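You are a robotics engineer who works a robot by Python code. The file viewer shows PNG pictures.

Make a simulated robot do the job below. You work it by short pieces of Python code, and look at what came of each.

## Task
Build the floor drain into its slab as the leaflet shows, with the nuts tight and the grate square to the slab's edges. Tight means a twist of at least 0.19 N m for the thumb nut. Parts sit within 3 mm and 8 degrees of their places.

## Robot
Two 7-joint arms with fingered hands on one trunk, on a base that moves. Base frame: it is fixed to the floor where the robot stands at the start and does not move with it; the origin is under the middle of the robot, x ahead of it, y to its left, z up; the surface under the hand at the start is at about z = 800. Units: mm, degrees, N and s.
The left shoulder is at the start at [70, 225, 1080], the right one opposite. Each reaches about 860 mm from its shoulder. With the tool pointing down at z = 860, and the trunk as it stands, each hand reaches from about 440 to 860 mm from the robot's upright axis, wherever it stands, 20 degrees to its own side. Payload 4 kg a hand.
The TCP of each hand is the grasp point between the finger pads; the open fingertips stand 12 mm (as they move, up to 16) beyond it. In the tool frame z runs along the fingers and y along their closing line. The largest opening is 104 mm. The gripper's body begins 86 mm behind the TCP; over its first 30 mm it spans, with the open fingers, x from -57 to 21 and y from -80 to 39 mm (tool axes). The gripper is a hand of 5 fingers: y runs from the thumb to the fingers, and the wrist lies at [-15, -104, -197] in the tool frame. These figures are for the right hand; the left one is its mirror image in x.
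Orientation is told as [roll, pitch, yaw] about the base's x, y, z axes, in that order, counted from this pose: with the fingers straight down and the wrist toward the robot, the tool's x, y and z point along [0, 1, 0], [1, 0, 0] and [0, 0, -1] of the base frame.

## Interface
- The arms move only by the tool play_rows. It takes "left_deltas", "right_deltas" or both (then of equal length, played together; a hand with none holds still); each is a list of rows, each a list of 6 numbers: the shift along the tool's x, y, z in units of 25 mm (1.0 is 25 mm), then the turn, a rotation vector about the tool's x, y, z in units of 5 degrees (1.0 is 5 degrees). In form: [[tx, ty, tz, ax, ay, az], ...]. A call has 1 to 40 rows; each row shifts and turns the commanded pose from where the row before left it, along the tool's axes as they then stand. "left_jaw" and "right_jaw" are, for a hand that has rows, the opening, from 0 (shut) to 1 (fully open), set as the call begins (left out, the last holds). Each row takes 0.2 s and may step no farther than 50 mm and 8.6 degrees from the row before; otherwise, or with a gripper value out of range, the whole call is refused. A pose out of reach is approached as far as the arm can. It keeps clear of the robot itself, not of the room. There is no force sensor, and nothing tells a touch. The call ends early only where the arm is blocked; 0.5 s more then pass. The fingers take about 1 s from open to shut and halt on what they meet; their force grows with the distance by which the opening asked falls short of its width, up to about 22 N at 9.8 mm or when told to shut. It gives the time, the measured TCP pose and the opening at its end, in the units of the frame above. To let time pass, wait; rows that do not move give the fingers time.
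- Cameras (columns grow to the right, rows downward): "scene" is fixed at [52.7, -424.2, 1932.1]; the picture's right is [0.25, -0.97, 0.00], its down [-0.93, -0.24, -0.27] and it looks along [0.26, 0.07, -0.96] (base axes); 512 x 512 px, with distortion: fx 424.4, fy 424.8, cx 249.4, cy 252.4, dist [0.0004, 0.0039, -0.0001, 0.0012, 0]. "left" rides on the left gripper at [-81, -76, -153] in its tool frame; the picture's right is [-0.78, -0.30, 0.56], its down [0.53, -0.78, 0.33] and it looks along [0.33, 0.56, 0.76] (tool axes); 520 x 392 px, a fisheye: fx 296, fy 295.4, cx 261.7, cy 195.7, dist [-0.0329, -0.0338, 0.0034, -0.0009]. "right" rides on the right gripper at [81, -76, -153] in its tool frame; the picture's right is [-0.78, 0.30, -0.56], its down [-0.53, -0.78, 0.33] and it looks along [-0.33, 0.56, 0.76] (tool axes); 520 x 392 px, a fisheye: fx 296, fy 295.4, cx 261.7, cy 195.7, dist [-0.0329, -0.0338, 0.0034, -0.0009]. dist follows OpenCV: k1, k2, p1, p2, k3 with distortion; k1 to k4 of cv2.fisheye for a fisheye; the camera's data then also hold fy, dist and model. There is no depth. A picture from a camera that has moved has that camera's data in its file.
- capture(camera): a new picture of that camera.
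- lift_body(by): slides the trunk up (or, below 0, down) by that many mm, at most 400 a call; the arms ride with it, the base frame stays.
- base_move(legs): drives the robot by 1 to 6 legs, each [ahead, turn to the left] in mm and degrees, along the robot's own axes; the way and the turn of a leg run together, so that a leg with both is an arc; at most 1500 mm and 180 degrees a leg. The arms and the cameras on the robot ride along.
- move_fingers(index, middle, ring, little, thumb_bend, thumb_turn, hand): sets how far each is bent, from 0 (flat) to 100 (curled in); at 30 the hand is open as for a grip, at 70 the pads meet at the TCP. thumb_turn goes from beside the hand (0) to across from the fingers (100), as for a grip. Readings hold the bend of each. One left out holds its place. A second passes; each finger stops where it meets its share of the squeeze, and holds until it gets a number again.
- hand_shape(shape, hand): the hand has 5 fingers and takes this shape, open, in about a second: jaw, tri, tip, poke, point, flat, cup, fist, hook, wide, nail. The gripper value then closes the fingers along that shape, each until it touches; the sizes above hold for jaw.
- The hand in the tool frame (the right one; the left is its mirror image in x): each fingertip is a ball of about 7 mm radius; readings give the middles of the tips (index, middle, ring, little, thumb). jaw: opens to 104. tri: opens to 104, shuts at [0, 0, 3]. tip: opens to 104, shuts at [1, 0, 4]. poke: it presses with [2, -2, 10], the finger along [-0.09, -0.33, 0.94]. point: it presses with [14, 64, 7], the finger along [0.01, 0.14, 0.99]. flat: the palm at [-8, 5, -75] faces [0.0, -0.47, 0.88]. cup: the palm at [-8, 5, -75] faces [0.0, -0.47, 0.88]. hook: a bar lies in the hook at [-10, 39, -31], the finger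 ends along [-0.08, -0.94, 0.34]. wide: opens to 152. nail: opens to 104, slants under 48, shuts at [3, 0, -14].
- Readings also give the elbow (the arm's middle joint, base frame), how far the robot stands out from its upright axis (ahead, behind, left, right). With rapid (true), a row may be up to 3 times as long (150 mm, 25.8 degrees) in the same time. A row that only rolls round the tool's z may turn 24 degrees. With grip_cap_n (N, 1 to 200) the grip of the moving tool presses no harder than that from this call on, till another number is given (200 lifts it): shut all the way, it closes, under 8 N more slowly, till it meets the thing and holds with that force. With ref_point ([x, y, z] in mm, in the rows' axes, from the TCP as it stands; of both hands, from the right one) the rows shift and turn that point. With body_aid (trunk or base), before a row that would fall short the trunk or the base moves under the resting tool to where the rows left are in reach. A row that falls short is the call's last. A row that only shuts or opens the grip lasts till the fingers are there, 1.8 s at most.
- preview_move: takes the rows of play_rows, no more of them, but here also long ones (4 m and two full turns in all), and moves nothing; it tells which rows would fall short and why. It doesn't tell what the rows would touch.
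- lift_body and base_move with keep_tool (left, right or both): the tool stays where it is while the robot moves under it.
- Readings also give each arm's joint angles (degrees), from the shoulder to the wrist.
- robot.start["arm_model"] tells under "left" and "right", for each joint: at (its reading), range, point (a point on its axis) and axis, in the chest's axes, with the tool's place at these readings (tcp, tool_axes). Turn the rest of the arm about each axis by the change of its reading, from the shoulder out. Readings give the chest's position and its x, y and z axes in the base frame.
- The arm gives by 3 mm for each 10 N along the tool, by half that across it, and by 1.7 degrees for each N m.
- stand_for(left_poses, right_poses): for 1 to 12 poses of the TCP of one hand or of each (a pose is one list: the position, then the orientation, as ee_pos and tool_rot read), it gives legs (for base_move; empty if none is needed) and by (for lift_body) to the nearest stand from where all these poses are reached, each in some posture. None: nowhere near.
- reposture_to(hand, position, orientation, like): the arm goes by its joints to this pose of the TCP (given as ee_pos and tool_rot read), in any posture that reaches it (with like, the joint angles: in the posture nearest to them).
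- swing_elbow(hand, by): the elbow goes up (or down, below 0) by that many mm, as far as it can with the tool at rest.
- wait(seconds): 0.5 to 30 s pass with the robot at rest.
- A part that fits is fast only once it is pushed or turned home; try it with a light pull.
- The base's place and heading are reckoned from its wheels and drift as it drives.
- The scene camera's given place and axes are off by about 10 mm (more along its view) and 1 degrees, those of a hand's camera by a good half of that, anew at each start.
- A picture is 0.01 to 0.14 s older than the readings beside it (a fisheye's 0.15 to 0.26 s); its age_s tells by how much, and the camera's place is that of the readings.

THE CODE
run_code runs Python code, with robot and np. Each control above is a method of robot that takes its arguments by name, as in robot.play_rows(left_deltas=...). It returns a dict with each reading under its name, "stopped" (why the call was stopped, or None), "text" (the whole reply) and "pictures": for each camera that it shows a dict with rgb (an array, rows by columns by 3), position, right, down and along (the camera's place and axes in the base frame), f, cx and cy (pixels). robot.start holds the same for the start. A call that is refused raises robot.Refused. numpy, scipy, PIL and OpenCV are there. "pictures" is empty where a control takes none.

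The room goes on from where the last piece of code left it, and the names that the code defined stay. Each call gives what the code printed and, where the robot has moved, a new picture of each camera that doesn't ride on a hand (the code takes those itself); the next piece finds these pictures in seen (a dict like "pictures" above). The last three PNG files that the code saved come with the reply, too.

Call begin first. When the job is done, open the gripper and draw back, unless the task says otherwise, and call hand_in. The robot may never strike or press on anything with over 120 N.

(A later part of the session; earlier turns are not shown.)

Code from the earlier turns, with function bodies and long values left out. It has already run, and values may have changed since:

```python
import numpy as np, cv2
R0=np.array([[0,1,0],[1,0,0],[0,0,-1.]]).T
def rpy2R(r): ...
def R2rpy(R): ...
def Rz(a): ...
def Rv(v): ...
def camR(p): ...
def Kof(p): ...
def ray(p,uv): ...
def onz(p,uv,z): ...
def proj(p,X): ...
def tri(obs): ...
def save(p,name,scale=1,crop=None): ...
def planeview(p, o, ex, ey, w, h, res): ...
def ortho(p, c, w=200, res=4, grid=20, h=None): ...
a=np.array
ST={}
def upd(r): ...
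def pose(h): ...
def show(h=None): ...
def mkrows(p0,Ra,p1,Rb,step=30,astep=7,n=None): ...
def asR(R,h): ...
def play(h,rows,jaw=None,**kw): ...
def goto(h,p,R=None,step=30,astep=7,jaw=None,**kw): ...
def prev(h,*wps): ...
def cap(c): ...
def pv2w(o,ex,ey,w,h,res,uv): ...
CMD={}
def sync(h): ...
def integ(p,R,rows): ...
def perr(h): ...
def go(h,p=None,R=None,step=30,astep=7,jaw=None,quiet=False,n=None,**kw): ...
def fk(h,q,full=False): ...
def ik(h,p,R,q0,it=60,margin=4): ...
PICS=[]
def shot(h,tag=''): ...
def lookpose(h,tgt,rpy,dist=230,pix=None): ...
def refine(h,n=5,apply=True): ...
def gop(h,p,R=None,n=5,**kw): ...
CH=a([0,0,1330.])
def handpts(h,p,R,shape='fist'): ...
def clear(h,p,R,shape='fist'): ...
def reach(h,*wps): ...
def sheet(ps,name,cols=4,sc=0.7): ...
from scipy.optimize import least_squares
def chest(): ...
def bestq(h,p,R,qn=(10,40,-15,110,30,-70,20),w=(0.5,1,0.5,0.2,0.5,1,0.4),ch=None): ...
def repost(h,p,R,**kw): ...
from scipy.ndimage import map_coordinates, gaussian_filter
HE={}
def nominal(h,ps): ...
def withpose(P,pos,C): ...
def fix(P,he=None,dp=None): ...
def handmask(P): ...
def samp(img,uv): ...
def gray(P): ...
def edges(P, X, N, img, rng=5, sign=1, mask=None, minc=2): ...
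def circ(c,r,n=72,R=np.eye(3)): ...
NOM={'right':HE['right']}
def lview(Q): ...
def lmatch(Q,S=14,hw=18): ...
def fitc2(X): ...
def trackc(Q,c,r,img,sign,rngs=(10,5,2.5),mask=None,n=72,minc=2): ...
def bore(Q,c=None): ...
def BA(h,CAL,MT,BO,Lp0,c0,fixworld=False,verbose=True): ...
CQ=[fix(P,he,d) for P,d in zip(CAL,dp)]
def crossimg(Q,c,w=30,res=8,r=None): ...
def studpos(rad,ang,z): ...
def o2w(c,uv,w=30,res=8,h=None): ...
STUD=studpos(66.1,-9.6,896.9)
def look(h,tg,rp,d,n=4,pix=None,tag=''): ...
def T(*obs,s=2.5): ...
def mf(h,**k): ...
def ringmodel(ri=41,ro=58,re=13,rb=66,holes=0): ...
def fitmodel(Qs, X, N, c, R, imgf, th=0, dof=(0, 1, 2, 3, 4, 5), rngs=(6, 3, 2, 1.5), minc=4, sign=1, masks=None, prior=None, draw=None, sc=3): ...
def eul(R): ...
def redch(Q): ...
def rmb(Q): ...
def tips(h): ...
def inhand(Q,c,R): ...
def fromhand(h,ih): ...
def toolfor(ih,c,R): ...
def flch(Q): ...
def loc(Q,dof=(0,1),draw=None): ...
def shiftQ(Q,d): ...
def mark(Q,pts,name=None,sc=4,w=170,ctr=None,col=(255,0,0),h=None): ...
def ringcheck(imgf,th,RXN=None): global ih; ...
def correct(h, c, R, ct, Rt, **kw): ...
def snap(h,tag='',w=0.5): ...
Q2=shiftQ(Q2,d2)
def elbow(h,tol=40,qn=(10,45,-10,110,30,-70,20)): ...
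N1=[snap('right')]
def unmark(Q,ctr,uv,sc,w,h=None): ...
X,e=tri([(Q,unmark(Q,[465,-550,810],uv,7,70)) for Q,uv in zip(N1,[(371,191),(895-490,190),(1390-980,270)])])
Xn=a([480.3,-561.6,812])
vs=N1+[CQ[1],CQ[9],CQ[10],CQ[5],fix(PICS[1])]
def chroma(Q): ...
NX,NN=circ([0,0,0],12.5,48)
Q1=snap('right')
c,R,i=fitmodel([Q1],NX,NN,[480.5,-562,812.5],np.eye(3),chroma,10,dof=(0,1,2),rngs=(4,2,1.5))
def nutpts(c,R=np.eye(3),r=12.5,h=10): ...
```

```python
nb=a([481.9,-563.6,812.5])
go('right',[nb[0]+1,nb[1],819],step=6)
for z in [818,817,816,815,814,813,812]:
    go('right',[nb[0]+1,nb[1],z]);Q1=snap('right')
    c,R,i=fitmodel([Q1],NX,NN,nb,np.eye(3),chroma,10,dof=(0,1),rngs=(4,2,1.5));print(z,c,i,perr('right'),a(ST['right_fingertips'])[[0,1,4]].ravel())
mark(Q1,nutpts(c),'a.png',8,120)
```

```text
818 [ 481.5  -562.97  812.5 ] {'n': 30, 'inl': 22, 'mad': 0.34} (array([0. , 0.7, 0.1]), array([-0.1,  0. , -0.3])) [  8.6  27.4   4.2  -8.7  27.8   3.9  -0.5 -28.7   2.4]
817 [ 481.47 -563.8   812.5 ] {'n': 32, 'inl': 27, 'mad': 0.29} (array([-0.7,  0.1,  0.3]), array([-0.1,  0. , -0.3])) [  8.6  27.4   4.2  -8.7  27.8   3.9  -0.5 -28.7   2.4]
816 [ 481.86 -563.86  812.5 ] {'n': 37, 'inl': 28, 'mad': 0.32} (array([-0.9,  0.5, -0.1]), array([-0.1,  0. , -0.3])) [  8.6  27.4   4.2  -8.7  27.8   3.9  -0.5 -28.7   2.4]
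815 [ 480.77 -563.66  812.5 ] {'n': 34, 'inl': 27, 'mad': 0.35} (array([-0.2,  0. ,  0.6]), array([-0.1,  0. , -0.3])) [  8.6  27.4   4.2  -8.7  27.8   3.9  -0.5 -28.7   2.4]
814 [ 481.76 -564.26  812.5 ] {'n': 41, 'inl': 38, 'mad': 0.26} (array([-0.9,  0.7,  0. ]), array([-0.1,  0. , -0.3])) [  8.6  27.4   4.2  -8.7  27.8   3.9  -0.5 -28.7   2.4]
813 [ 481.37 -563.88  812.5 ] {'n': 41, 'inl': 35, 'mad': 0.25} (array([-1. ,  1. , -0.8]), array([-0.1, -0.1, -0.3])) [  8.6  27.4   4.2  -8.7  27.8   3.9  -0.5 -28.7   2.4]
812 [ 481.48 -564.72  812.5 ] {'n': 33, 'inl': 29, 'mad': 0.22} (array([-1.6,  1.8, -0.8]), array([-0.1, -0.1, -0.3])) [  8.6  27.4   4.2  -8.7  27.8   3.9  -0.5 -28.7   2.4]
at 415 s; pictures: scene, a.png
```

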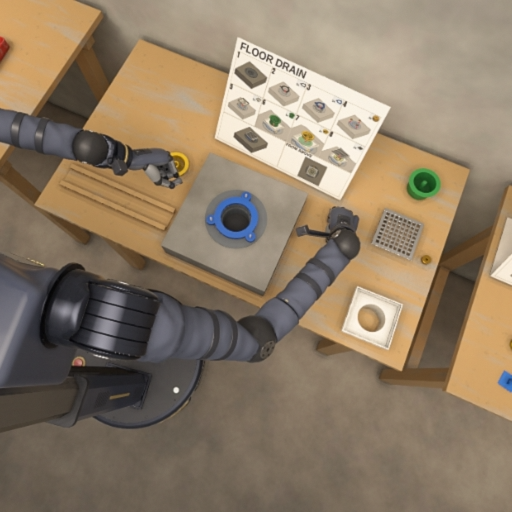

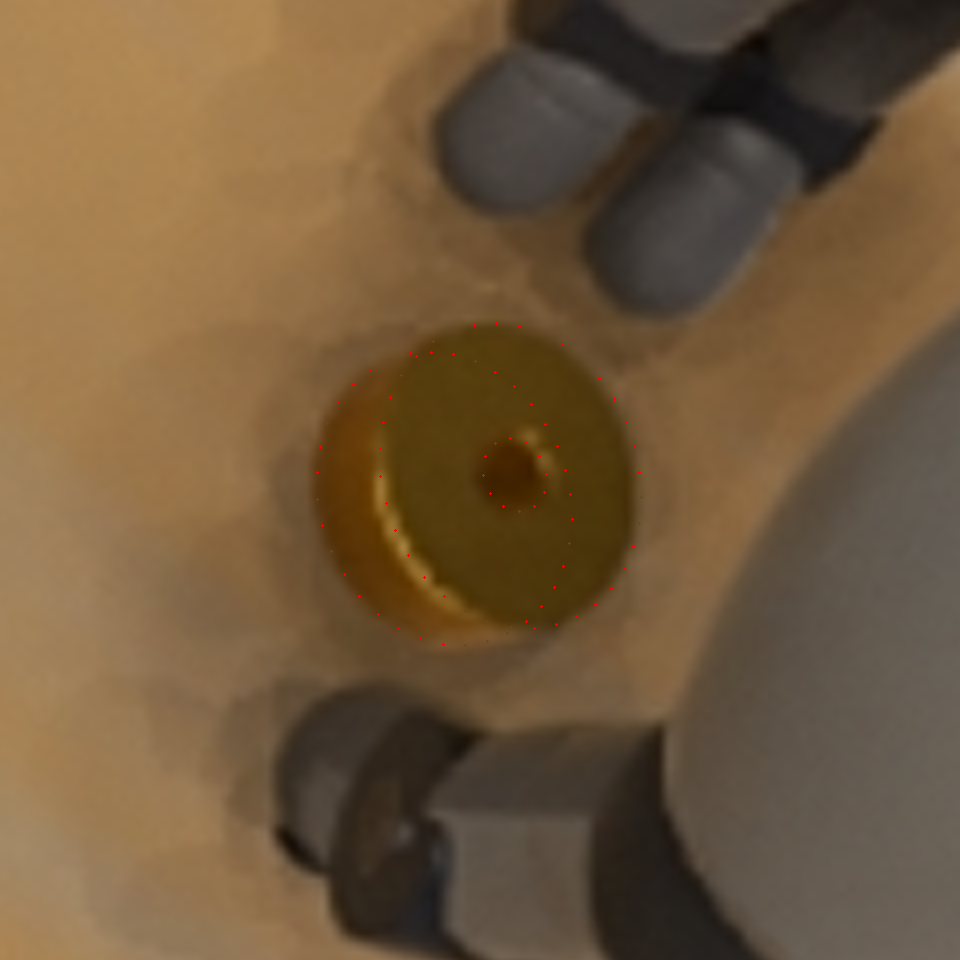

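```python
def Rprec(P):
    U,_,V=np.linalg.svd(camR(P)@NOM[P['h']][1].T);return U@V
for P in PICS[-7:]: print(P['cmd'][0][2],np.round(R2rpy(Rprec(P)),3).tolist())
for z in [811,810,809]:
    go('right',[nb[0]+1,nb[1],z]);Q1=snap('right')
    c,R,i=fitmodel([Q1],NX,NN,nb,np.eye(3),chroma,10,dof=(0,1),rngs=(4,2,1.5));print(z,c,i,perr('right')[0],np.round(R2rpy(Rprec(PICS[-1])),3).tolist(),a(ST['right_fingertips'])[[0,1,4]].ravel())
```

```text
818.0 [-0.141, -0.07, -0.305]
817.0 [-0.032, -0.055, -0.297]
816.0 [-0.014, -0.092, -0.303]
815.0 [-0.106, -0.054, -0.234]
814.0 [-0.012, -0.042, -0.403]
813.0 [0.002, -0.068, -0.373]
812.0 [-0.038, -0.108, -0.225]
811 [ 480.99 -564.34  812.5 ] {'n': 26, 'inl': 23, 'mad': 0.17} [-1.4  1.7  0.1] [-0.054, -0.11, -0.215] [  8.8  27.5   3.9  -8.7  27.8   3.9  -0.5 -28.7   2.4]
810 [ 480.48 -563.88  812.5 ] {'n': 24, 'inl': 21, 'mad': 0.21} [-1.8  1.6  1. ] [-0.037, -0.152, -0.23] [  8.6  27.7   2.8  -8.7  27.8   3.9  -0.5 -28.7   2.4]
809 [ 480.31 -562.85  812.5 ] {'n': 18, 'inl': 17, 'mad': 0.14} [-1.4  1.5  2. ] [-0.034, -0.185, -0.251] [  8.7  28.4   3.6  -8.7  27.8   3.9  -0.5 -28.7   2.4]
at 418 s; pictures: scene
```

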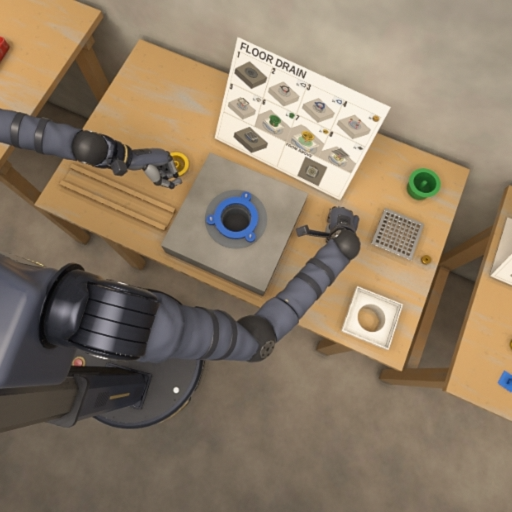

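```python
go('right',[nb[0]+1,nb[1],815])
go('right',[483.7,-565.2,815]);go('right',[483.7,-565.2,812.2])
go('right',jaw=0.0,n=6,grip_cap_n=8,quiet=True);print(ST['right_grip_width'],ST['right_bend'],ST['right_fingertips'])
Q1=snap('right');ims=[]
c,R,i=fitmodel([Q1],NX,NN,[482.7,-565.2,810],np.eye(3),chroma,10,dof=(0,1),rngs=(4,2,1.5));print(c,i);ih=inhand(Q1,c,R);print(ih[0])
ims.append(mark(Q1,nutpts(c),None,8,90))
go('right',CMD['right'][0]+a([0,0,40]),step=8);Q1=snap('right');print(ST['right_grip_width'],ST['right_bend'],ST['right_fingertips'])
ims.append(mark(Q1,nutpts(*fromhand('right',ih)),None,8,90));sheet(ims,'a.png',2,1)
```

```text
14.5 [65.0, 70.0, 100.0, 100.0, 62.0, 100.0] [[8.4, 12.8, 4.2], [-8.9, 7.8, 4.3], [-24.8, -7.1, -62.2], [-36.1, -6.6, -67.4], [-0.3, -19.8, 3.0]]
[ 482.55 -562.75  810.  ] {'n': 38, 'inl': 38, 'mad': 0.15}
[ 2.45 -1.15  2.2 ]
14.5 [65.0, 70.0, 100.0, 100.0, 62.0, 100.0] [[8.4, 12.8, 4.2], [-8.9, 7.8, 4.3], [-25.6, -5.2, -65.5], [-36.6, -6.4, -69.9], [-0.3, -19.8, 3.0]]
at 424 s; pictures: scene, a.png
```

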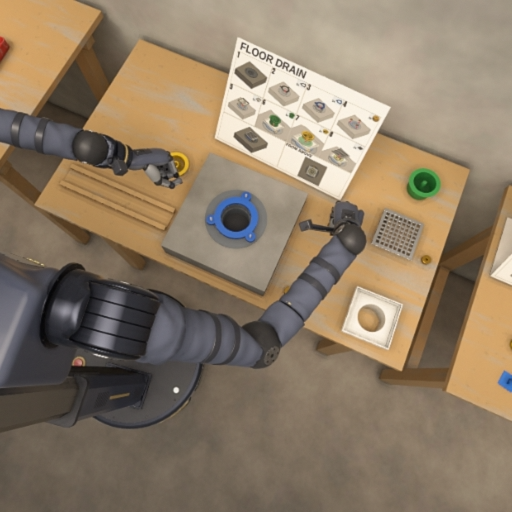

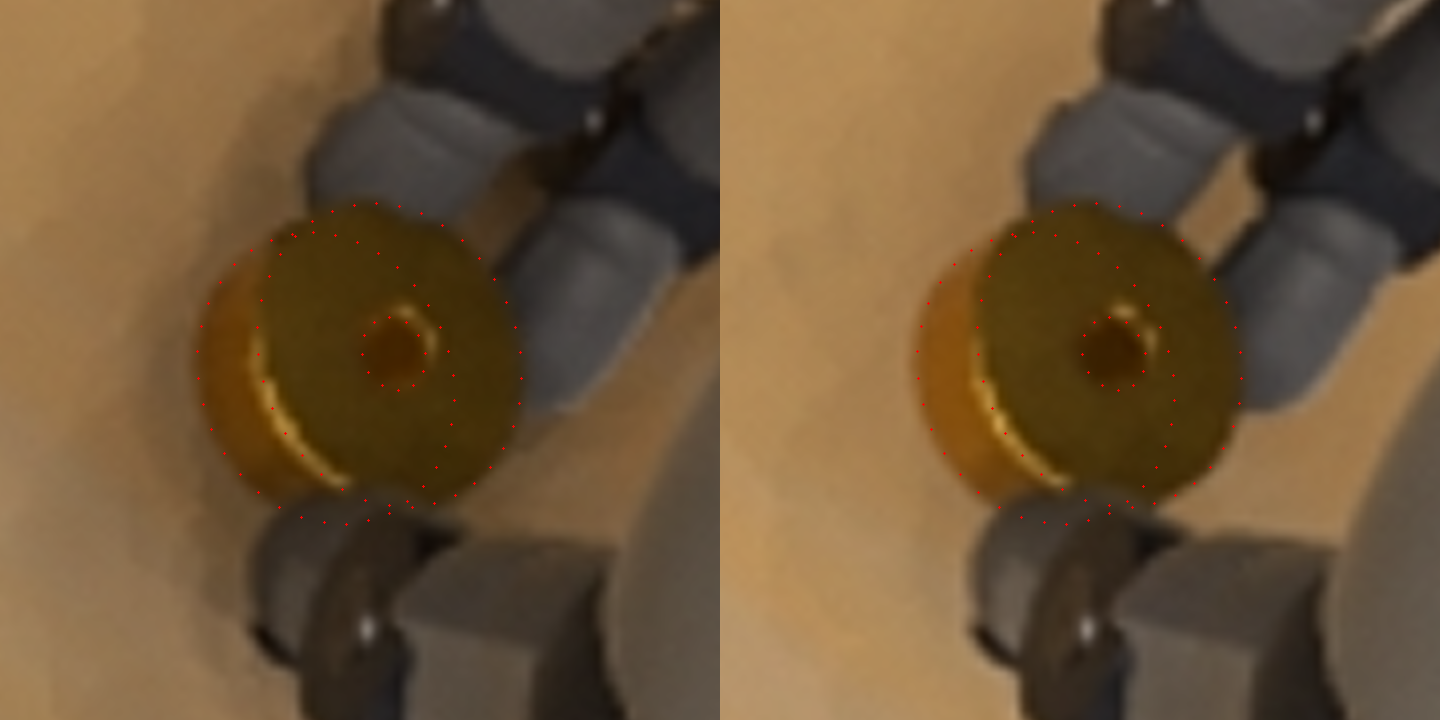

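```python
go('right',[470,-550,960],step=15)
for rp in [[-70,0,-10],[-70,-20,-10],[-80,-30,0],[-60,-40,-20],[-40,-50,-40],[0,-70,-70],[-20,-60,-60],[-60,0,-25]]:
  for pix in [(0.5,-0.1),(0.3,-0.4)]:
    p,R=lookpose('left',[415,-270,893],rp,330,pix);cp=p+R@HE['left'][0];q,e=bestq('left',p,R,qn=(20,25,-40,100,30,-60,20))
    X=handpts('left',p,R);el=fk('left',q,True)[2][3]+CH
    print(rp,pix,p.round(),'cam',cp.round(),clear('left',p,R),'miny',X[:,1].min().round(),q.round(),round(e,1),el.round())
```

```text
[-70, 0, -10] (0.5, -0.1) [379. -88. 834.] cam [326.  30. 962.] (np.float64(784.0), np.float64(232.0)) miny -93.0 [ -9.  -0. -19.  81.  82. -40. -20.] 0.0 [  37.  218. 1001.]
[-70, 0, -10] (0.3, -0.4) [ 283. -129.  813.] cam [231. -11. 941.] (np.float64(762.0), np.float64(294.0)) miny -135.0 [  2.  20. -68.  83.  29.   9.  60.] 0.0 [  91.  322. 1015.]
[-70, -20, -10] (0.5, -0.1) [403. -92. 815.] cam [311.  33. 910.] (np.float64(750.0), np.float64(197.0)) miny -95.0 [ 15.  17. -67.  63.  13.  32.  73.] 0.0 [ 163.  304. 1023.]
[-70, -20, -10] (0.3, -0.4) [ 320. -136.  765.] cam [228. -11. 860.] (np.float64(700.0), np.float64(234.0)) miny -139.0 [  7.   8. -67.  52.  12.  39.  63.] 0.0 [ 118.  254. 1004.]
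[-80, -30, 0] (0.5, -0.1) [ 401. -110.  783.] cam [284.  18. 840.] (np.float64(673.0), np.float64(181.0)) miny -103.0 [ 17.  -4. -61.  19.  10.  68.  68.] 0.1 [ 176.  182. 1020.]
[-80, -30, 0] (0.3, -0.4) [ 331. -170.  730.] cam [215. -42. 787.] (np.float64(620.0), np.float64(201.0)) miny -163.0 [ 12. -13. -58.  10.   7.  67.  59.] 27.6 [ 146.  133. 1022.]
[-60, -40, -20] (0.5, -0.1) [445. -89. 829.] cam [334.  40. 893.] (np.float64(743.0), np.float64(172.0)) miny -96.0 [ 23.  13. -69.  50.   7.  46.  63.] 0.0 [ 205.  283. 1034.]
[-60, -40, -20] (0.3, -0.4) [ 384. -123.  749.] cam [272.   6. 813.] (np.float64(663.0), np.float64(178.0)) miny -130.0 [ 21.  -8. -68.  10.   5.  68.  57.] 2.2 [ 195.  164. 1030.]
[-40, -50, -40] (0.5, -0.1) [476. -87. 865.] cam [362.  45. 915.] (np.float64(792.0), np.float64(171.0)) miny -102.0 [ 12.  -4. -12.  55. 105. -62. -93.] 0.0 [ 158.  196. 1013.]
[-40, -50, -40] (0.3, -0.4) [ 436. -105.  767.] cam [323.  28. 817.] (np.float64(695.0), np.float64(154.0)) miny -119.0 [ 29.  -5. -72.  10.   1.  69.  50.] 2.7 [ 233.  176. 1047.]
[0, -70, -70] (0.5, -0.1) [469. -84. 879.] cam [335.  39. 860.] (np.float64(784.0), np.float64(187.0)) miny -96.0 [ 25.  14. -67.  52.   4.  58.  27.] 0.0 [ 216.  286. 1040.]
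[0, -70, -70] (0.3, -0.4) [ 479. -109.  776.] cam [346.  13. 757.] (np.float64(682.0), np.float64(123.0)) miny -122.0 [ 29.  -6. -64.  10.  -1.  73.  24.] 32.0 [ 235.  171. 1049.]
[-20, -60, -60] (0.5, -0.1) [492. -92. 882.] cam [378.  48. 902.] (np.float64(807.0), np.float64(167.0)) miny -105.0 [ 35.  14. -75.  49.   2.  53.  46.] 0.0 [ 262.  286. 1068.]
[-20, -60, -60] (0.3, -0.4) [ 478. -108.  778.] cam [364.  32. 797.] (np.float64(703.0), np.float64(125.0)) miny -121.0 [ 33.  -5. -71.  10.  -2.  70.  40.] 22.5 [ 252.  175. 1059.]
[-60, 0, -25] (0.5, -0.1) [430. -78. 865.] cam [ 400.   28. 1010.] (np.float64(821.0), np.float64(201.0)) miny -99.0 [  8.   8. -28.  80.  75. -49.  -6.] 0.0 [ 135.  260. 1008.]
[-60, 0, -25] (0.3, -0.4) [329. -89. 834.] cam [299.  17. 979.] (np.float64(790.0), np.float64(269.0)) miny -110.0 [ -7.   8. -30.  89.  72. -44. -11.] 0.0 [  49.  264. 1002.]
at 426 s; pictures: scene
```

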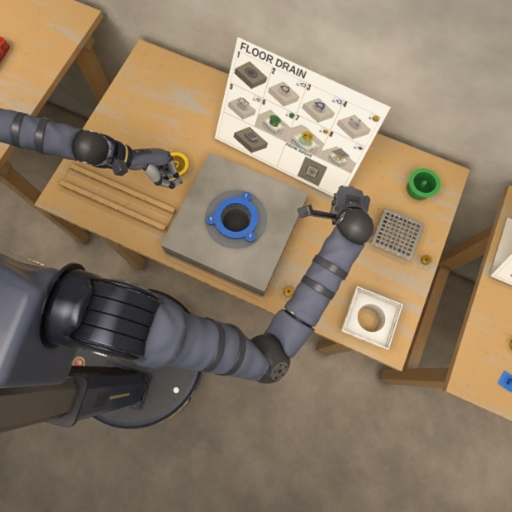

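```python
R=rpy2R([-40,-45,-40]);p=a([375,30,965.])-R@HE['left'][0];print(p,clear('left',p,R),bestq('left',p,R,qn=(20,25,-40,100,30,-60,20)))
Qt=withpose(Q2,p+R@HE['left'][0],R@HE['left'][1]);print(proj(Qt,a(STUD)))
LOW=(p,R)
if reach('left',(p+a([0,20,50]),R),(p,R)):
    go('left',p+a([0,20,50]),R,quiet=True);show('left');go('left',p,R,quiet=True);refine('left',5);show('left')
    Q2=snap('left');print(loc(Q2));save(Q2,'a.png',2.5)
```

```text
[484.88 -99.62 900.06] (np.float64(841.0), np.float64(176.0)) (array([ 11.37,  -2.69, -16.61,  66.88,  98.37, -54.96, -76.71]), np.float64(0.0071115187945499465))
[[349.95 187.53]
 [414.63 200.61]
 [435.19 178.19]]
left [486.1, -79.6, 949.6] [-40.1, -44.7, -40.0] w 96.1 J [43.0, 28.5, -84.1, 79.5, 17.7, 25.9, 57.5] elb [278.1, 365.0, 1110.7] t 428.4
left [483.9, -100.7, 899.2] [-40.2, -44.5, -39.9] w 96.1 J [39.7, 21.2, -84.3, 67.4, 16.5, 31.5, 55.5] elb [271.1, 325.7, 1086.5] t 433.2
(array([-0.41,  2.9 ,  0.  ]), {'n': 62, 'inl': 62, 'mad': 0.1})
at 434 s; pictures: scene, a.png
```

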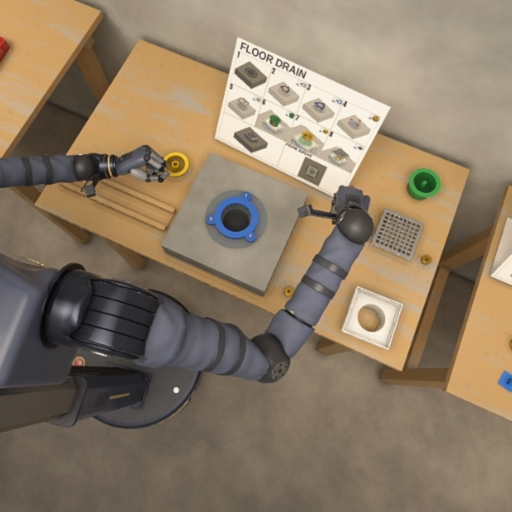

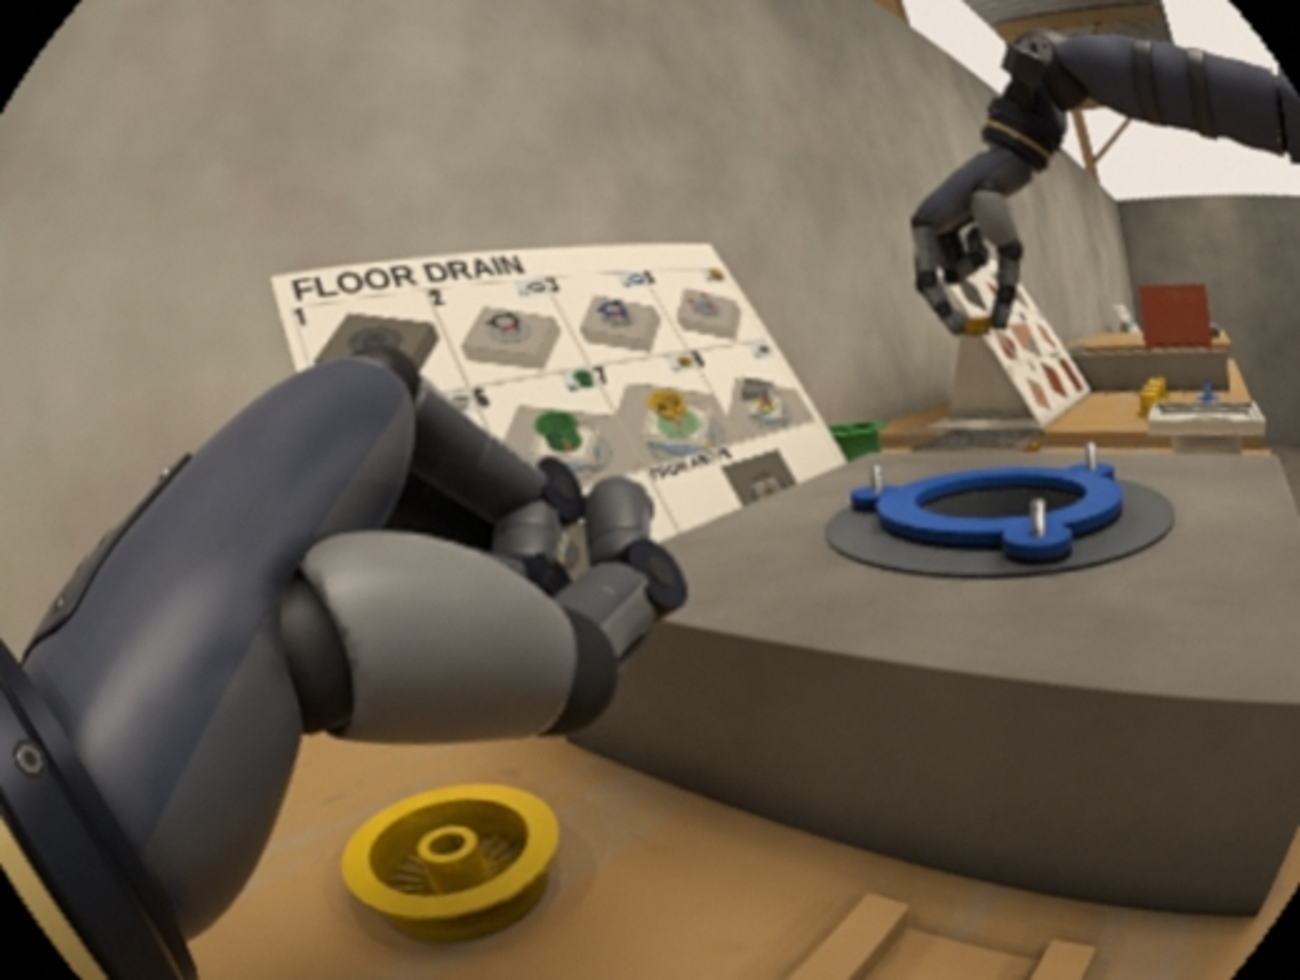

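```python
QL0=Q2
dL,iL=loc(QL0,dof=(0,2));print(dL,iL)
S1=STUD[1]
ih=(a([2.3,-1.5,2.2]),R0.T.copy())   # nut top centre in the tool frame
p,R=toolfor(ih,[S1[0],S1[1],S1[2]+10+8],np.eye(3))
go('right',[p[0],p[1],960],R,step=20,quiet=True);gop('right',p,R,step=10);show('right')
Q1=snap('right');Q2=shiftQ(snap('left',w=0),dL);d1,i1=loc(Q1);print(d1,i1);Q1=shiftQ(Q1,d1)
c,Rn=fromhand('right',ih);c=c-d1
ims=[mark(Q1,np.vstack([nutpts(c),STUD]),None,8,90,ctr=c),mark(Q2,np.vstack([nutpts(c),STUD]),None,12,60,ctr=c-a([0,0,12]))];sheet(ims,'a.png',2,1)
mark(Q2,STUD,'b.png',7,160,h=100)
```

```text
[ 0.34  0.   -1.17] {'n': 54, 'inl': 50, 'mad': 0.16}
right [402.2, -242.1, 917.4] [-0.1, 0.0, 0.2] w 11.9 J [-14.3, 19.7, -4.1, 128.7, 9.2, -75.4, 15.6] elb [13.7, -335.0, 1021.7] t 443.4
[-0.63  0.39  0.  ] {'n': 70, 'inl': 66, 'mad': 0.15}
at 444 s; pictures: scene, a.png, b.png
```

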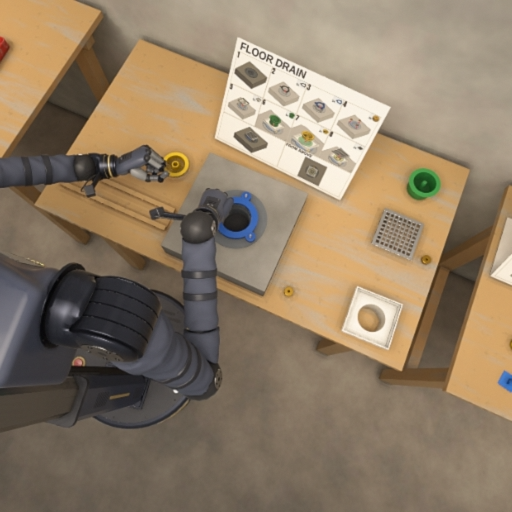

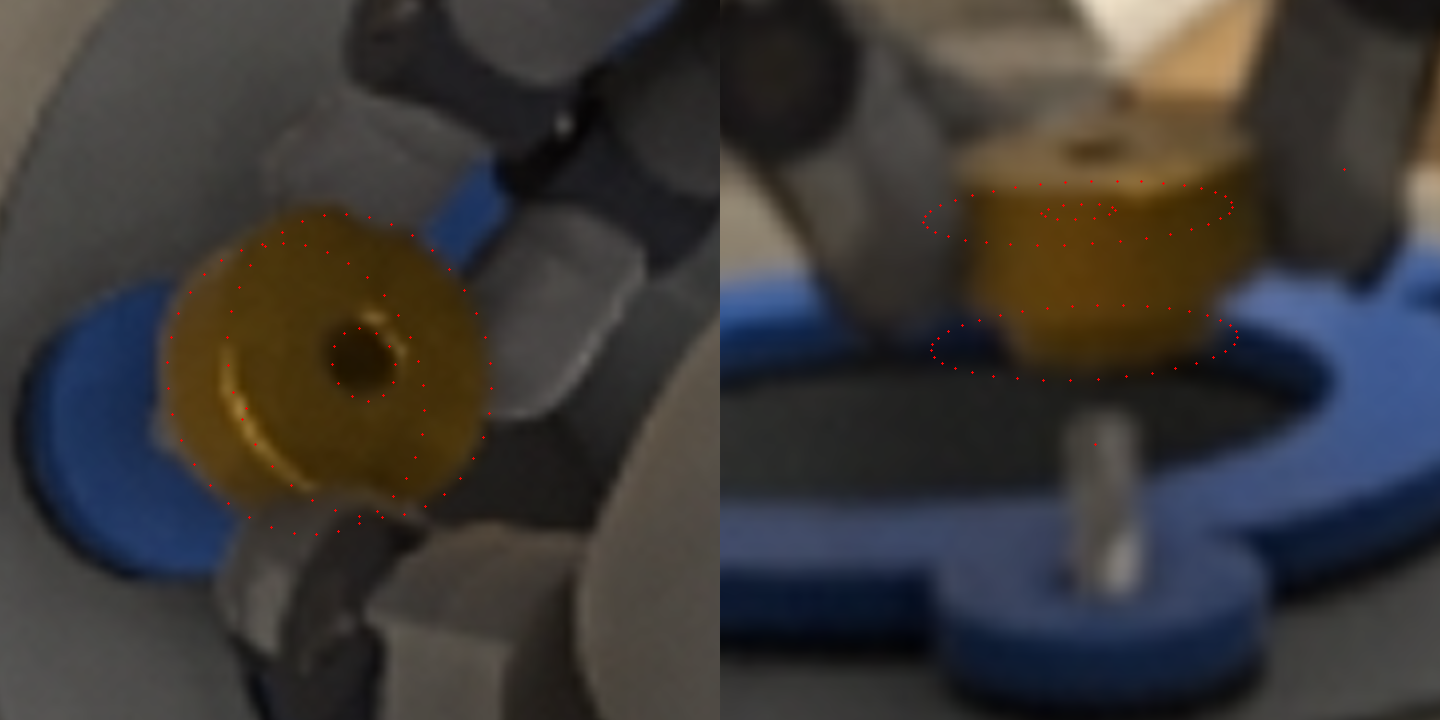

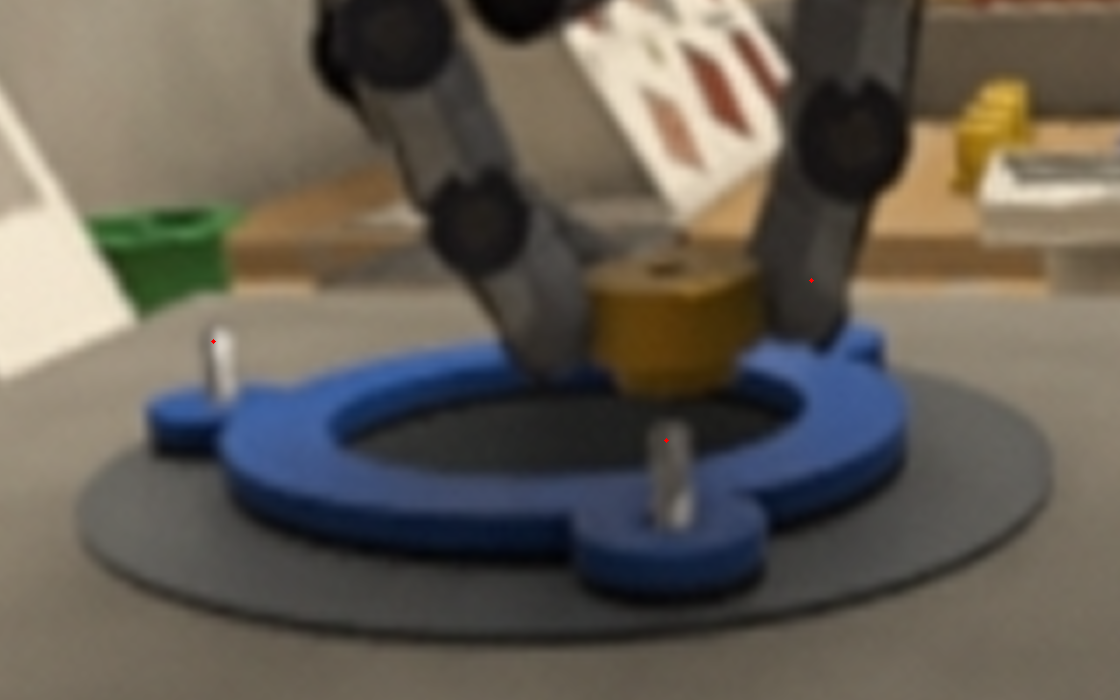

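```python
lib10=r'''
def outline(Q,c,R,cyls,n=72):
    # cyls: list of (r_top,z_top,r_bot,z_bot); returns model points on the union's outline with pixel normals
    hulls=[];out=[]
    for r1,z1,r2,z2 in cyls:
        X=np.vstack([circ([0,0,z1],r1,n)[0],circ([0,0,z2],r2,n)[0]]);u=proj(Q,c+X@R.T).astype(np.float32)
        idx=cv2.convexHull(u,returnPoints=False)[:,0];hulls.append((X[idx],u[idx]))
    for k,(X,u) in enumerate(hulls):
        m=u.mean(0)
        for i in range(len(u)):
            j=(i+1)%len(u);d=u[j]-u[i];L=np.linalg.norm(d)
            if L<1e-3: continue
            nn=np.array([d[1],-d[0]])/L
            if nn@(u[i]-m)<0: nn=-nn
            ns=max(1,int(L/1.2))
            for t in (np.arange(ns)+.5)/ns:
                p=u[i]+t*d
                if any(cv2.pointPolygonTest(hu,(float(p[0]),float(p[1])),True)>-0.7 for kk,(_,hu) in enumerate(hulls) if kk!=k): continue
                out.append(np.r_[X[i]+t*(X[j]-X[i]),nn])
    out=np.array(out);return out[:,:3],out[:,3:]
def edges2(u,n,img,rng,minc):
    s=np.arange(-rng-.5,rng+.51,0.25);U=u[:,None]+s[None,:,None]*n[:,None]
    v=samp(gaussian_filter(img.astype(float),0.5),U);g=gaussian_filter(v[:,4:]-v[:,:-4],(0,1.5));k=g.argmax(1);ss=s[2:-2]
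    ok=(k>0)&(k<len(ss)-1)&(g.max(1)>minc)&(u[:,0]>2)&(u[:,0]<517)&(u[:,1]>2)&(u[:,1]<389)
    kk=np.clip(k,1,len(ss)-2);i=np.arange(len(k));y0,y1,y2=g[i,kk-1],g[i,kk],g[i,kk+1]
    off=ss[kk]+0.25*np.clip(0.5*(y0-y2)/(y0-2*y1+y2-1e-9),-1,1)
    return (u+off[:,None]*n)[ok],ok
def fitrev(Qs,cyls,c,R,imgf,dof=(0,1,2,3,4),rngs=(4,2.5,1.5,1.5),minc=4,bias=True,keep=None):
    c=np.array(c,float);R=R.copy();dof=list(dof);b=np.zeros(len(Qs))
    for g in rngs:
        obs=[]
        for qi,Q in enumerate(Qs):
            X,nn=outline(Q,c,R,cyls)
            if keep is not None: k=keep(qi,X,c+X@R.T);X,nn=X[k],nn[k]
            uv,ok=edges2(proj(Q,c+X@R.T),nn,imgf(Q),g,minc);obs.append((Q,X[ok],uv,nn[ok]))
        def up(x):
            v=np.zeros(6);v[dof]=x[:len(dof)];return c+v[:3],Rv(v[3:])@R
        def f(x):
            cc,RR=up(x);bb=x[len(dof):]
            return np.concatenate([((proj(Q,cc+X@RR.T)-uv)*nn).sum(1)+bb[i] for i,(Q,X,uv,nn) in enumerate(obs)]+[bb*(1 if bias else 1000)])
        s=least_squares(f,np.zeros(len(dof)+len(Qs)),loss='soft_l1' if g>3 else 'cauchy',f_scale=max(0.3,g/5));c,R=up(s.x);b=s.x[len(dof):]
    return c,R,dict(n=[len(o[1]) for o in obs],inl=int((np.abs(s.fun)<0.6).sum()),mad=round(float(np.median(np.abs(s.fun))),2),b=b.round(2))
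def revpts(Q,c,R,cyls): return np.array(c)+outline(Q,np.array(c),R,cyls)[0][::2]@R.T
NUT=[(12,0,12,-10),(8,-10,8,-15)]
'''
open('lib10.py','w').write(lib10); exec(lib10)
c0=c+a([-1.5,1.5,4.5])
c1,R1,i=fitrev([Q1,Q2],NUT,c0,np.eye(3),chroma);print(c1-S1,eul(R1),i);ih=inhand(Q1,c1,R1);print(ih[0])
def axispts(S): return a([[S[0],S[1],z] for z in np.arange(885,900,2.)])
def shownut(Q1,Q2,c1,R1,S,name='a.png'):
    sheet([mark(Q1,np.vstack([revpts(Q1,c1,R1,NUT),circ(c1,3,12,R1)[0]]),None,8,90,ctr=c1),mark(Q2,np.vstack([revpts(Q2,c1,R1,NUT),axispts(S)]),None,12,60,ctr=a([S[0],S[1],900]))],name,2,1)
shownut(Q1,Q2,c1,R1,S1)
```

```text
[-1.79  3.27 23.13] [-5.61  2.32 -0.25] {'n': [67, 65], 'inl': 105, 'mad': 0.29, 'b': array([-0.03, -0.34])}
[ 5.96 -3.91 -2.93]
at 444 s; pictures: a.png
```

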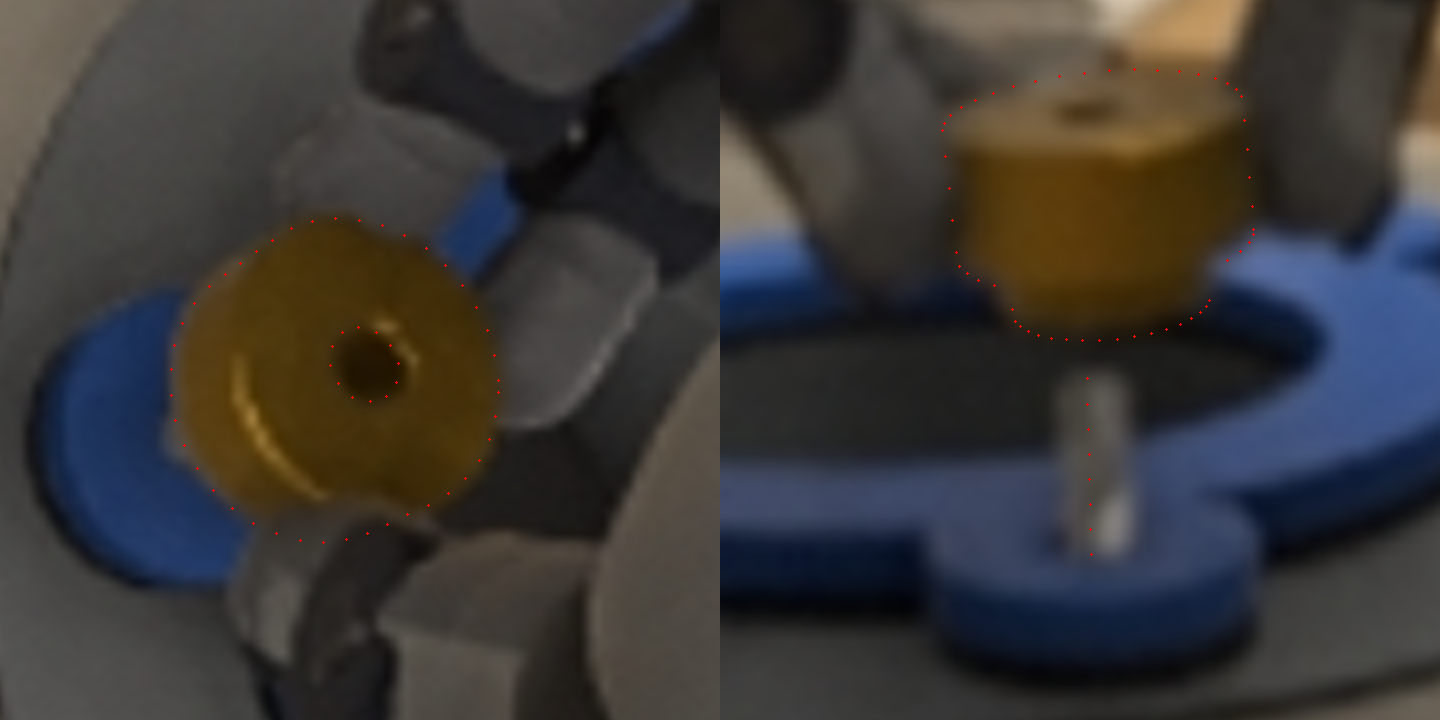

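```python
def intool(Q,tool):
    p,R=tool;return withpose(Q,R.T@(Q['position']-p),R.T@camR(Q))
VIEWS=[]
def twoview(show_=None):
    Q1=snap('right');Q2=shiftQ(snap('left',w=0),dL);d1,i1=loc(Q1);Q1=shiftQ(Q1,d1)
    return Q1,Q2,d1,i1
VIEWS.append((Q1,Q2))
top=a([S1[0],S1[1],922])
for yw in [-40,45]:
    Rt=rpy2R([0,0,yw]);p=top-Rt@ih[0]
    print(reach('right',(p,Rt)));go('right',p,Rt,quiet=True);print(refine('right',4));Q1,Q2,d1,i1=twoview();print(d1,i1);VIEWS.append((Q1,Q2));show('right')
Qs=[intool(VIEWS[0][0],VIEWS[0][0]['tool'])]+[intool(q2,q1['tool']) for q1,q2 in VIEWS]
ims=[mark(Q,revpts(Q,ih[0],ih[1],NUT),None,12,40,ctr=ih[0]+a([0,0,8])) for Q in Qs[1:]]+[mark(Q,[ih[0]],None,12,40,ctr=ih[0]+a([0,0,8])) for Q in Qs[1:]]
sheet(ims,'a.png',3,1)
```

```text
True
(array([ 0.8 , -0.4 , -0.59]), array([ 0.4 , -0.14,  0.1 ]))
[-0.07 -0.26  0.  ] {'n': 58, 'inl': 57, 'mad': 0.18}
right [400.9, -247.0, 917.7] [0.4, 0.2, -39.9] w 14.1 J [-9.0, 12.7, -14.3, 126.9, -20.6, -93.6, 53.0] elb [38.8, -292.6, 1003.5] t 449.0
True
(array([-0.14,  1.44, -1.09]), array([ 0.  ,  0.14, -0.3 ]))
[-0.81  1.53  0.  ] {'n': 59, 'inl': 56, 'mad': 0.15}
right [408.5, -241.4, 919.1] [0.1, 0.1, 44.7] w 12.4 J [-2.5, 53.5, -19.2, 118.8, 56.0, -55.1, -13.2] elb [81.1, -487.1, 1123.7] t 455.5
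at 456 s; pictures: scene, a.png
```

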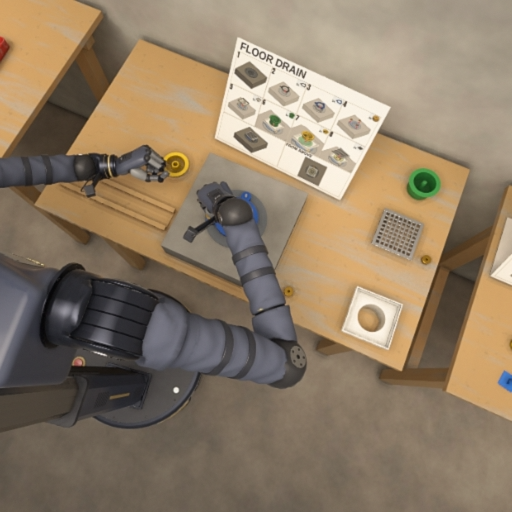

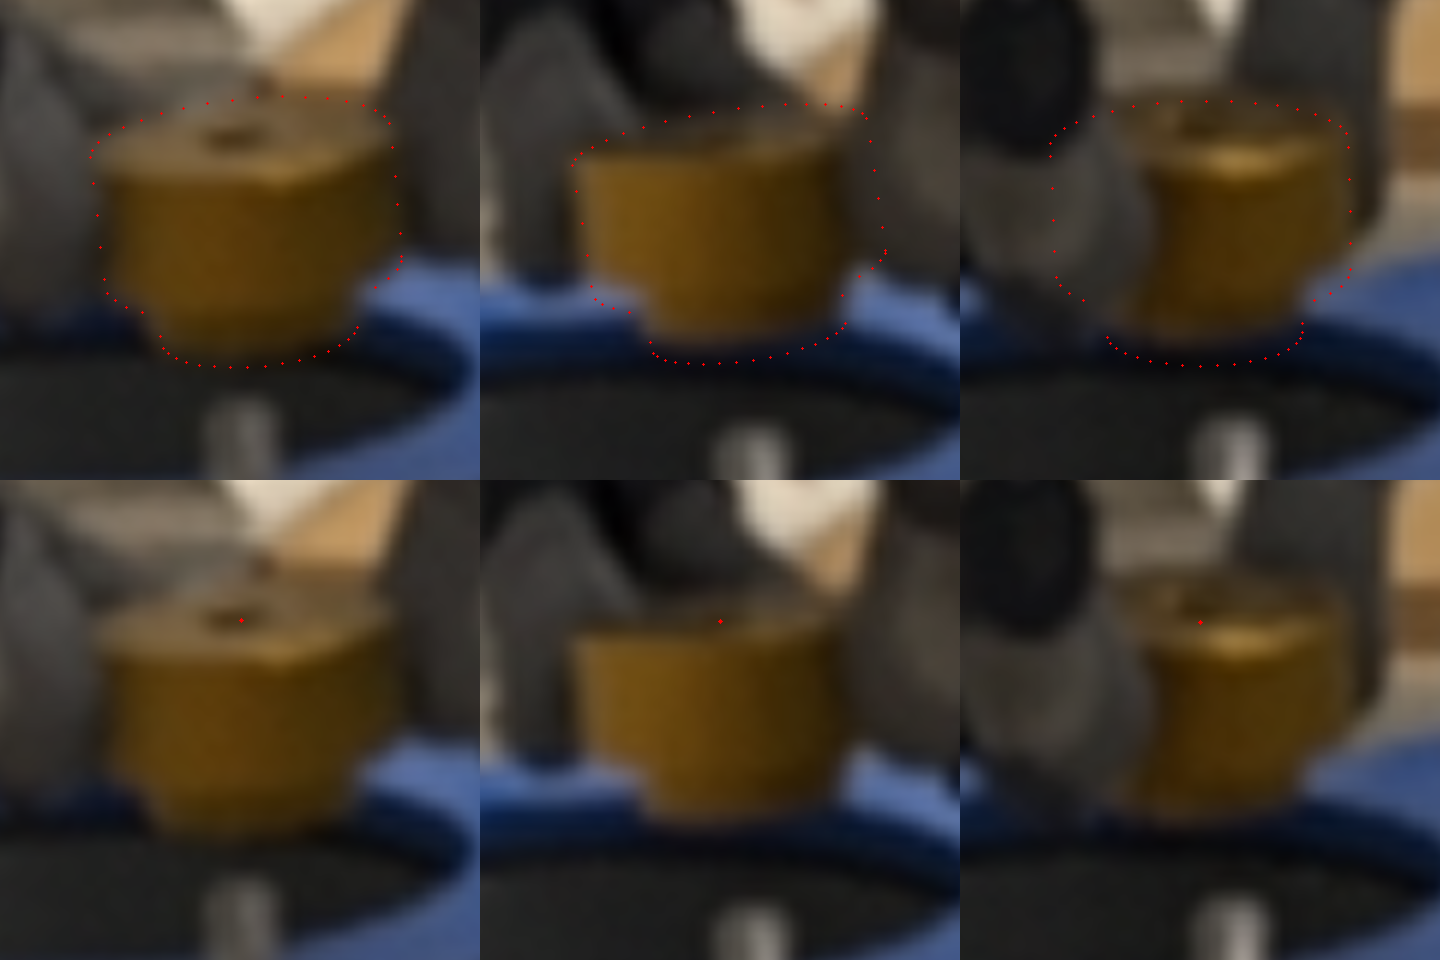

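```python
NUT=[(12,0,12,-10),(8,-10,8,-14.3)]
ct,Rt_,i=fitrev(Qs,NUT,ih[0],ih[1],chroma,rngs=(2.5,1.5,1.5));print(ct,Rt_[:,2],ih[1][:,2],i)
ih=(ct,Rt_)
def level(ih,yaw):
    # tool orientation with the held thing's axis vertical and the tool at about this yaw
    R=rpy2R([0,0,yaw]);z=R@ih[1][:,2];ax=np.cross(z,[0,0,1]);return Rv(np.degrees(np.arcsin(np.linalg.norm(ax)))*ax/(np.linalg.norm(ax)+1e-12))@R
def arc(h,ctr,dyaw,dz=0,astep=7.5,dxy=(0,0),**kw):
    p0,Ra=CMD[h];n=int(np.ceil(abs(dyaw)/astep));rows=[];ctr=a([ctr[0],ctr[1],0.]);p,R=p0,Ra
    for k in range(1,n+1):
        D=Rz(dyaw*k/n);p2=ctr+D@(p0-ctr)+a([dxy[0],dxy[1],dz])*k/n;R2=D@Ra;rows+=mkrows(p,R,p2,R2,n=1);p,R=p2,R2
    r=play(h,rows,**kw);CMD[h]=(p,R)
    if r.get('stopped'): print(r['text'][:500]);raise RuntimeError('stopped')
    return r
top=a([S1[0],S1[1],921.])
Rt=level(ih,45);go('right',top-Rt@ih[0],Rt);print(R2rpy(Rt))
def yawof(h): return R2rpy(CMD[h][1])[2]
for dy in [35,35,-35,-35,-35,-35,140,-70,-70,140]:
    arc('right',top,dy);Q1,Q2,d1,i1=twoview()
    c,Rn=fromhand('right',ih);c2,_,i2=fitrev([Q2],NUT,c-d1,Rn,chroma,dof=(0,2),rngs=(2.5,1.5))
    print(round(yawof('right')),'true-cmd',-d1[:2],i1['inl'],'left',c2-c,i2['inl'],perr('right')[0],perr('right')[1],ST['right_joint angles'])
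```

```text
[ 6.06 -3.73 -3.34] [ 0.09  0.1  -0.99] [ 0.1   0.04 -0.99] {'n': [68, 72, 46, 42], 'inl': 158, 'mad': 0.38, 'b': array([-0.08,  0.15, -0.26, -0.39])}
[ 5.4  -5.51 44.74]
80 true-cmd [-0.85 -1.67] 51 left [ 0.11 -1.67  1.12] 68 [-1.22 -0.16  1.52] [ 0.07 -0.11 -0.05] [11.9, 52.2, -26.2, 101.3, 91.4, -69.4, -61.7]
115 true-cmd [-0.05 -0.41] 40 left [-2.3  -0.41  0.34] 13 [0.16 0.14 0.02] [0.08 0.04 0.36] [28.1, 44.1, -37.1, 88.7, 93.3, -94.3, -87.4]
80 true-cmd [0.11 0.08] 52 left [1.03 0.08 1.37] 68 [ 1.58 -0.36  1.52] [-0.09  0.12  0.07] [12.3, 51.8, -26.2, 101.1, 91.0, -69.9, -61.3]
45 true-cmd [ 0.32 -1.23] 55 left [ 0.44 -1.23  0.05] 32 [-0.59 -0.37 -0.08] [-0.43  0.15  0.44] [-4.7, 56.7, -18.5, 115.2, 68.9, -46.5, -20.8]
10 true-cmd [ 0.2  -1.26] 81 left [-0.42 -1.26 -0.6 ] 23 [ 0.05 -0.41  0.02] [-0.19 -0.02  0.34] [-17.5, 39.7, -7.5, 126.6, 25.2, -55.9, 21.6]
-25 true-cmd [ 0.6  -0.38] 73 left [ 1.78 -0.38 -0.07] 44 [-0.51  1.16  0.02] [ 0.15 -0.17  0.48] [-18.3, 15.0, -7.9, 130.4, -11.7, -73.5, 42.4]
115 true-cmd [-2.17 -1.05] 20 left [-4.5  -1.05  0.87] 28 [-1.94  0.54  1.32] [0.08 0.04 0.06] [28.6, 45.6, -39.0, 89.2, 94.8, -92.4, -87.3]
45 true-cmd [-1.28  0.15] 54 left [-2.08  0.15  0.64] 46 [-0.59 -0.77  1.42] [0.14 0.15 0.28] [-2.9, 60.0, -22.6, 115.3, 70.2, -42.7, -19.1]
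-25 true-cmd [-0.2   0.08] 74 left [ 0.85  0.08 -0.1 ] 42 [-0.71  1.66  1.22] [ 0.28 -0.12  0.19] [-17.8, 18.4, -10.2, 130.5, -11.7, -74.4, 46.6]
115 true-cmd [-2.42  0.15] 43 left [-4.88  0.15  0.55] 21 [-0.94  0.94  0.62] [ 0.09  0.26 -0.12] [30.1, 46.2, -41.4, 89.0, 96.0, -91.2, -87.1]
at 484 s; pictures: scene
```

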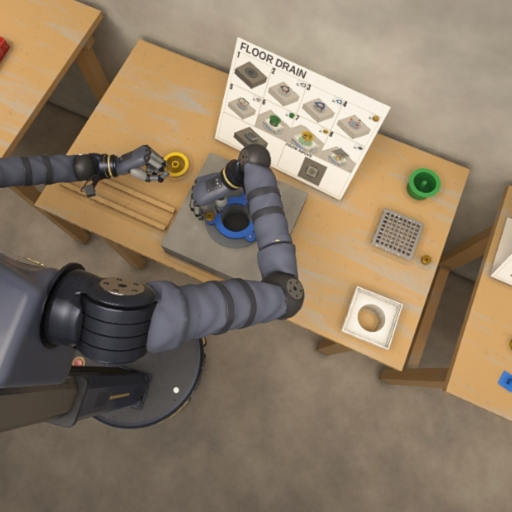

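```python
def sideview(Q,S,zc=905,w=44,res=11,lines=True):
    d=a([S[0],S[1],0])-Q['position']*[1,1,0];d/=np.linalg.norm(d);ex=np.cross(d,[0,0,1])
    im=planeview(Q,[S[0],S[1],zc],ex,[0,0,-1],w,w,res).copy();im=np.clip(255*(im/255.)**0.7,0,255).astype(np.uint8);H=im.shape[0]//2
    if lines:
        for x in (-12,-8,0,8,12):
            for y in range(0,2*H,12): cv2.circle(im,(H+x*res,y),1 if x==0 else 0,(255,0,0),-1)
        for z in range(int(zc-w/2)+1,int(zc+w/2)):
            y=int(round(H-(z-zc)*res));cv2.line(im,(0,y),(14 if z%5==0 else 6,y),(255,255,0),1)
            if z%5==0: cv2.putText(im,str(z),(16,y+4),0,0.4,(255,255,0),1)
    return im
ims=[sideview(Q2,S1)]
for dy in [-50,-35,-30,-30,-30]:
    arc('right',top,dy);Q1,Q2,d1,i1=twoview();ims.append(sideview(Q2,S1));print(round(yawof('right')),-d1,i1)
sheet(ims,'a.png',3,1)
```

```text
65 [-0.93  1.68 -0.  ] {'n': 47, 'inl': 47, 'mad': 0.14}
30 [-1.19  2.23 -0.  ] {'n': 48, 'inl': 45, 'mad': 0.19}
0 [-0.34  1.27 -0.  ] {'n': 83, 'inl': 82, 'mad': 0.18}
-30 [-0.5   1.19 -0.  ] {'n': 66, 'inl': 60, 'mad': 0.15}
-60 [-0.49  1.6  -0.  ] {'n': 68, 'inl': 66, 'mad': 0.21}
at 494 s; pictures: scene, a.png
```

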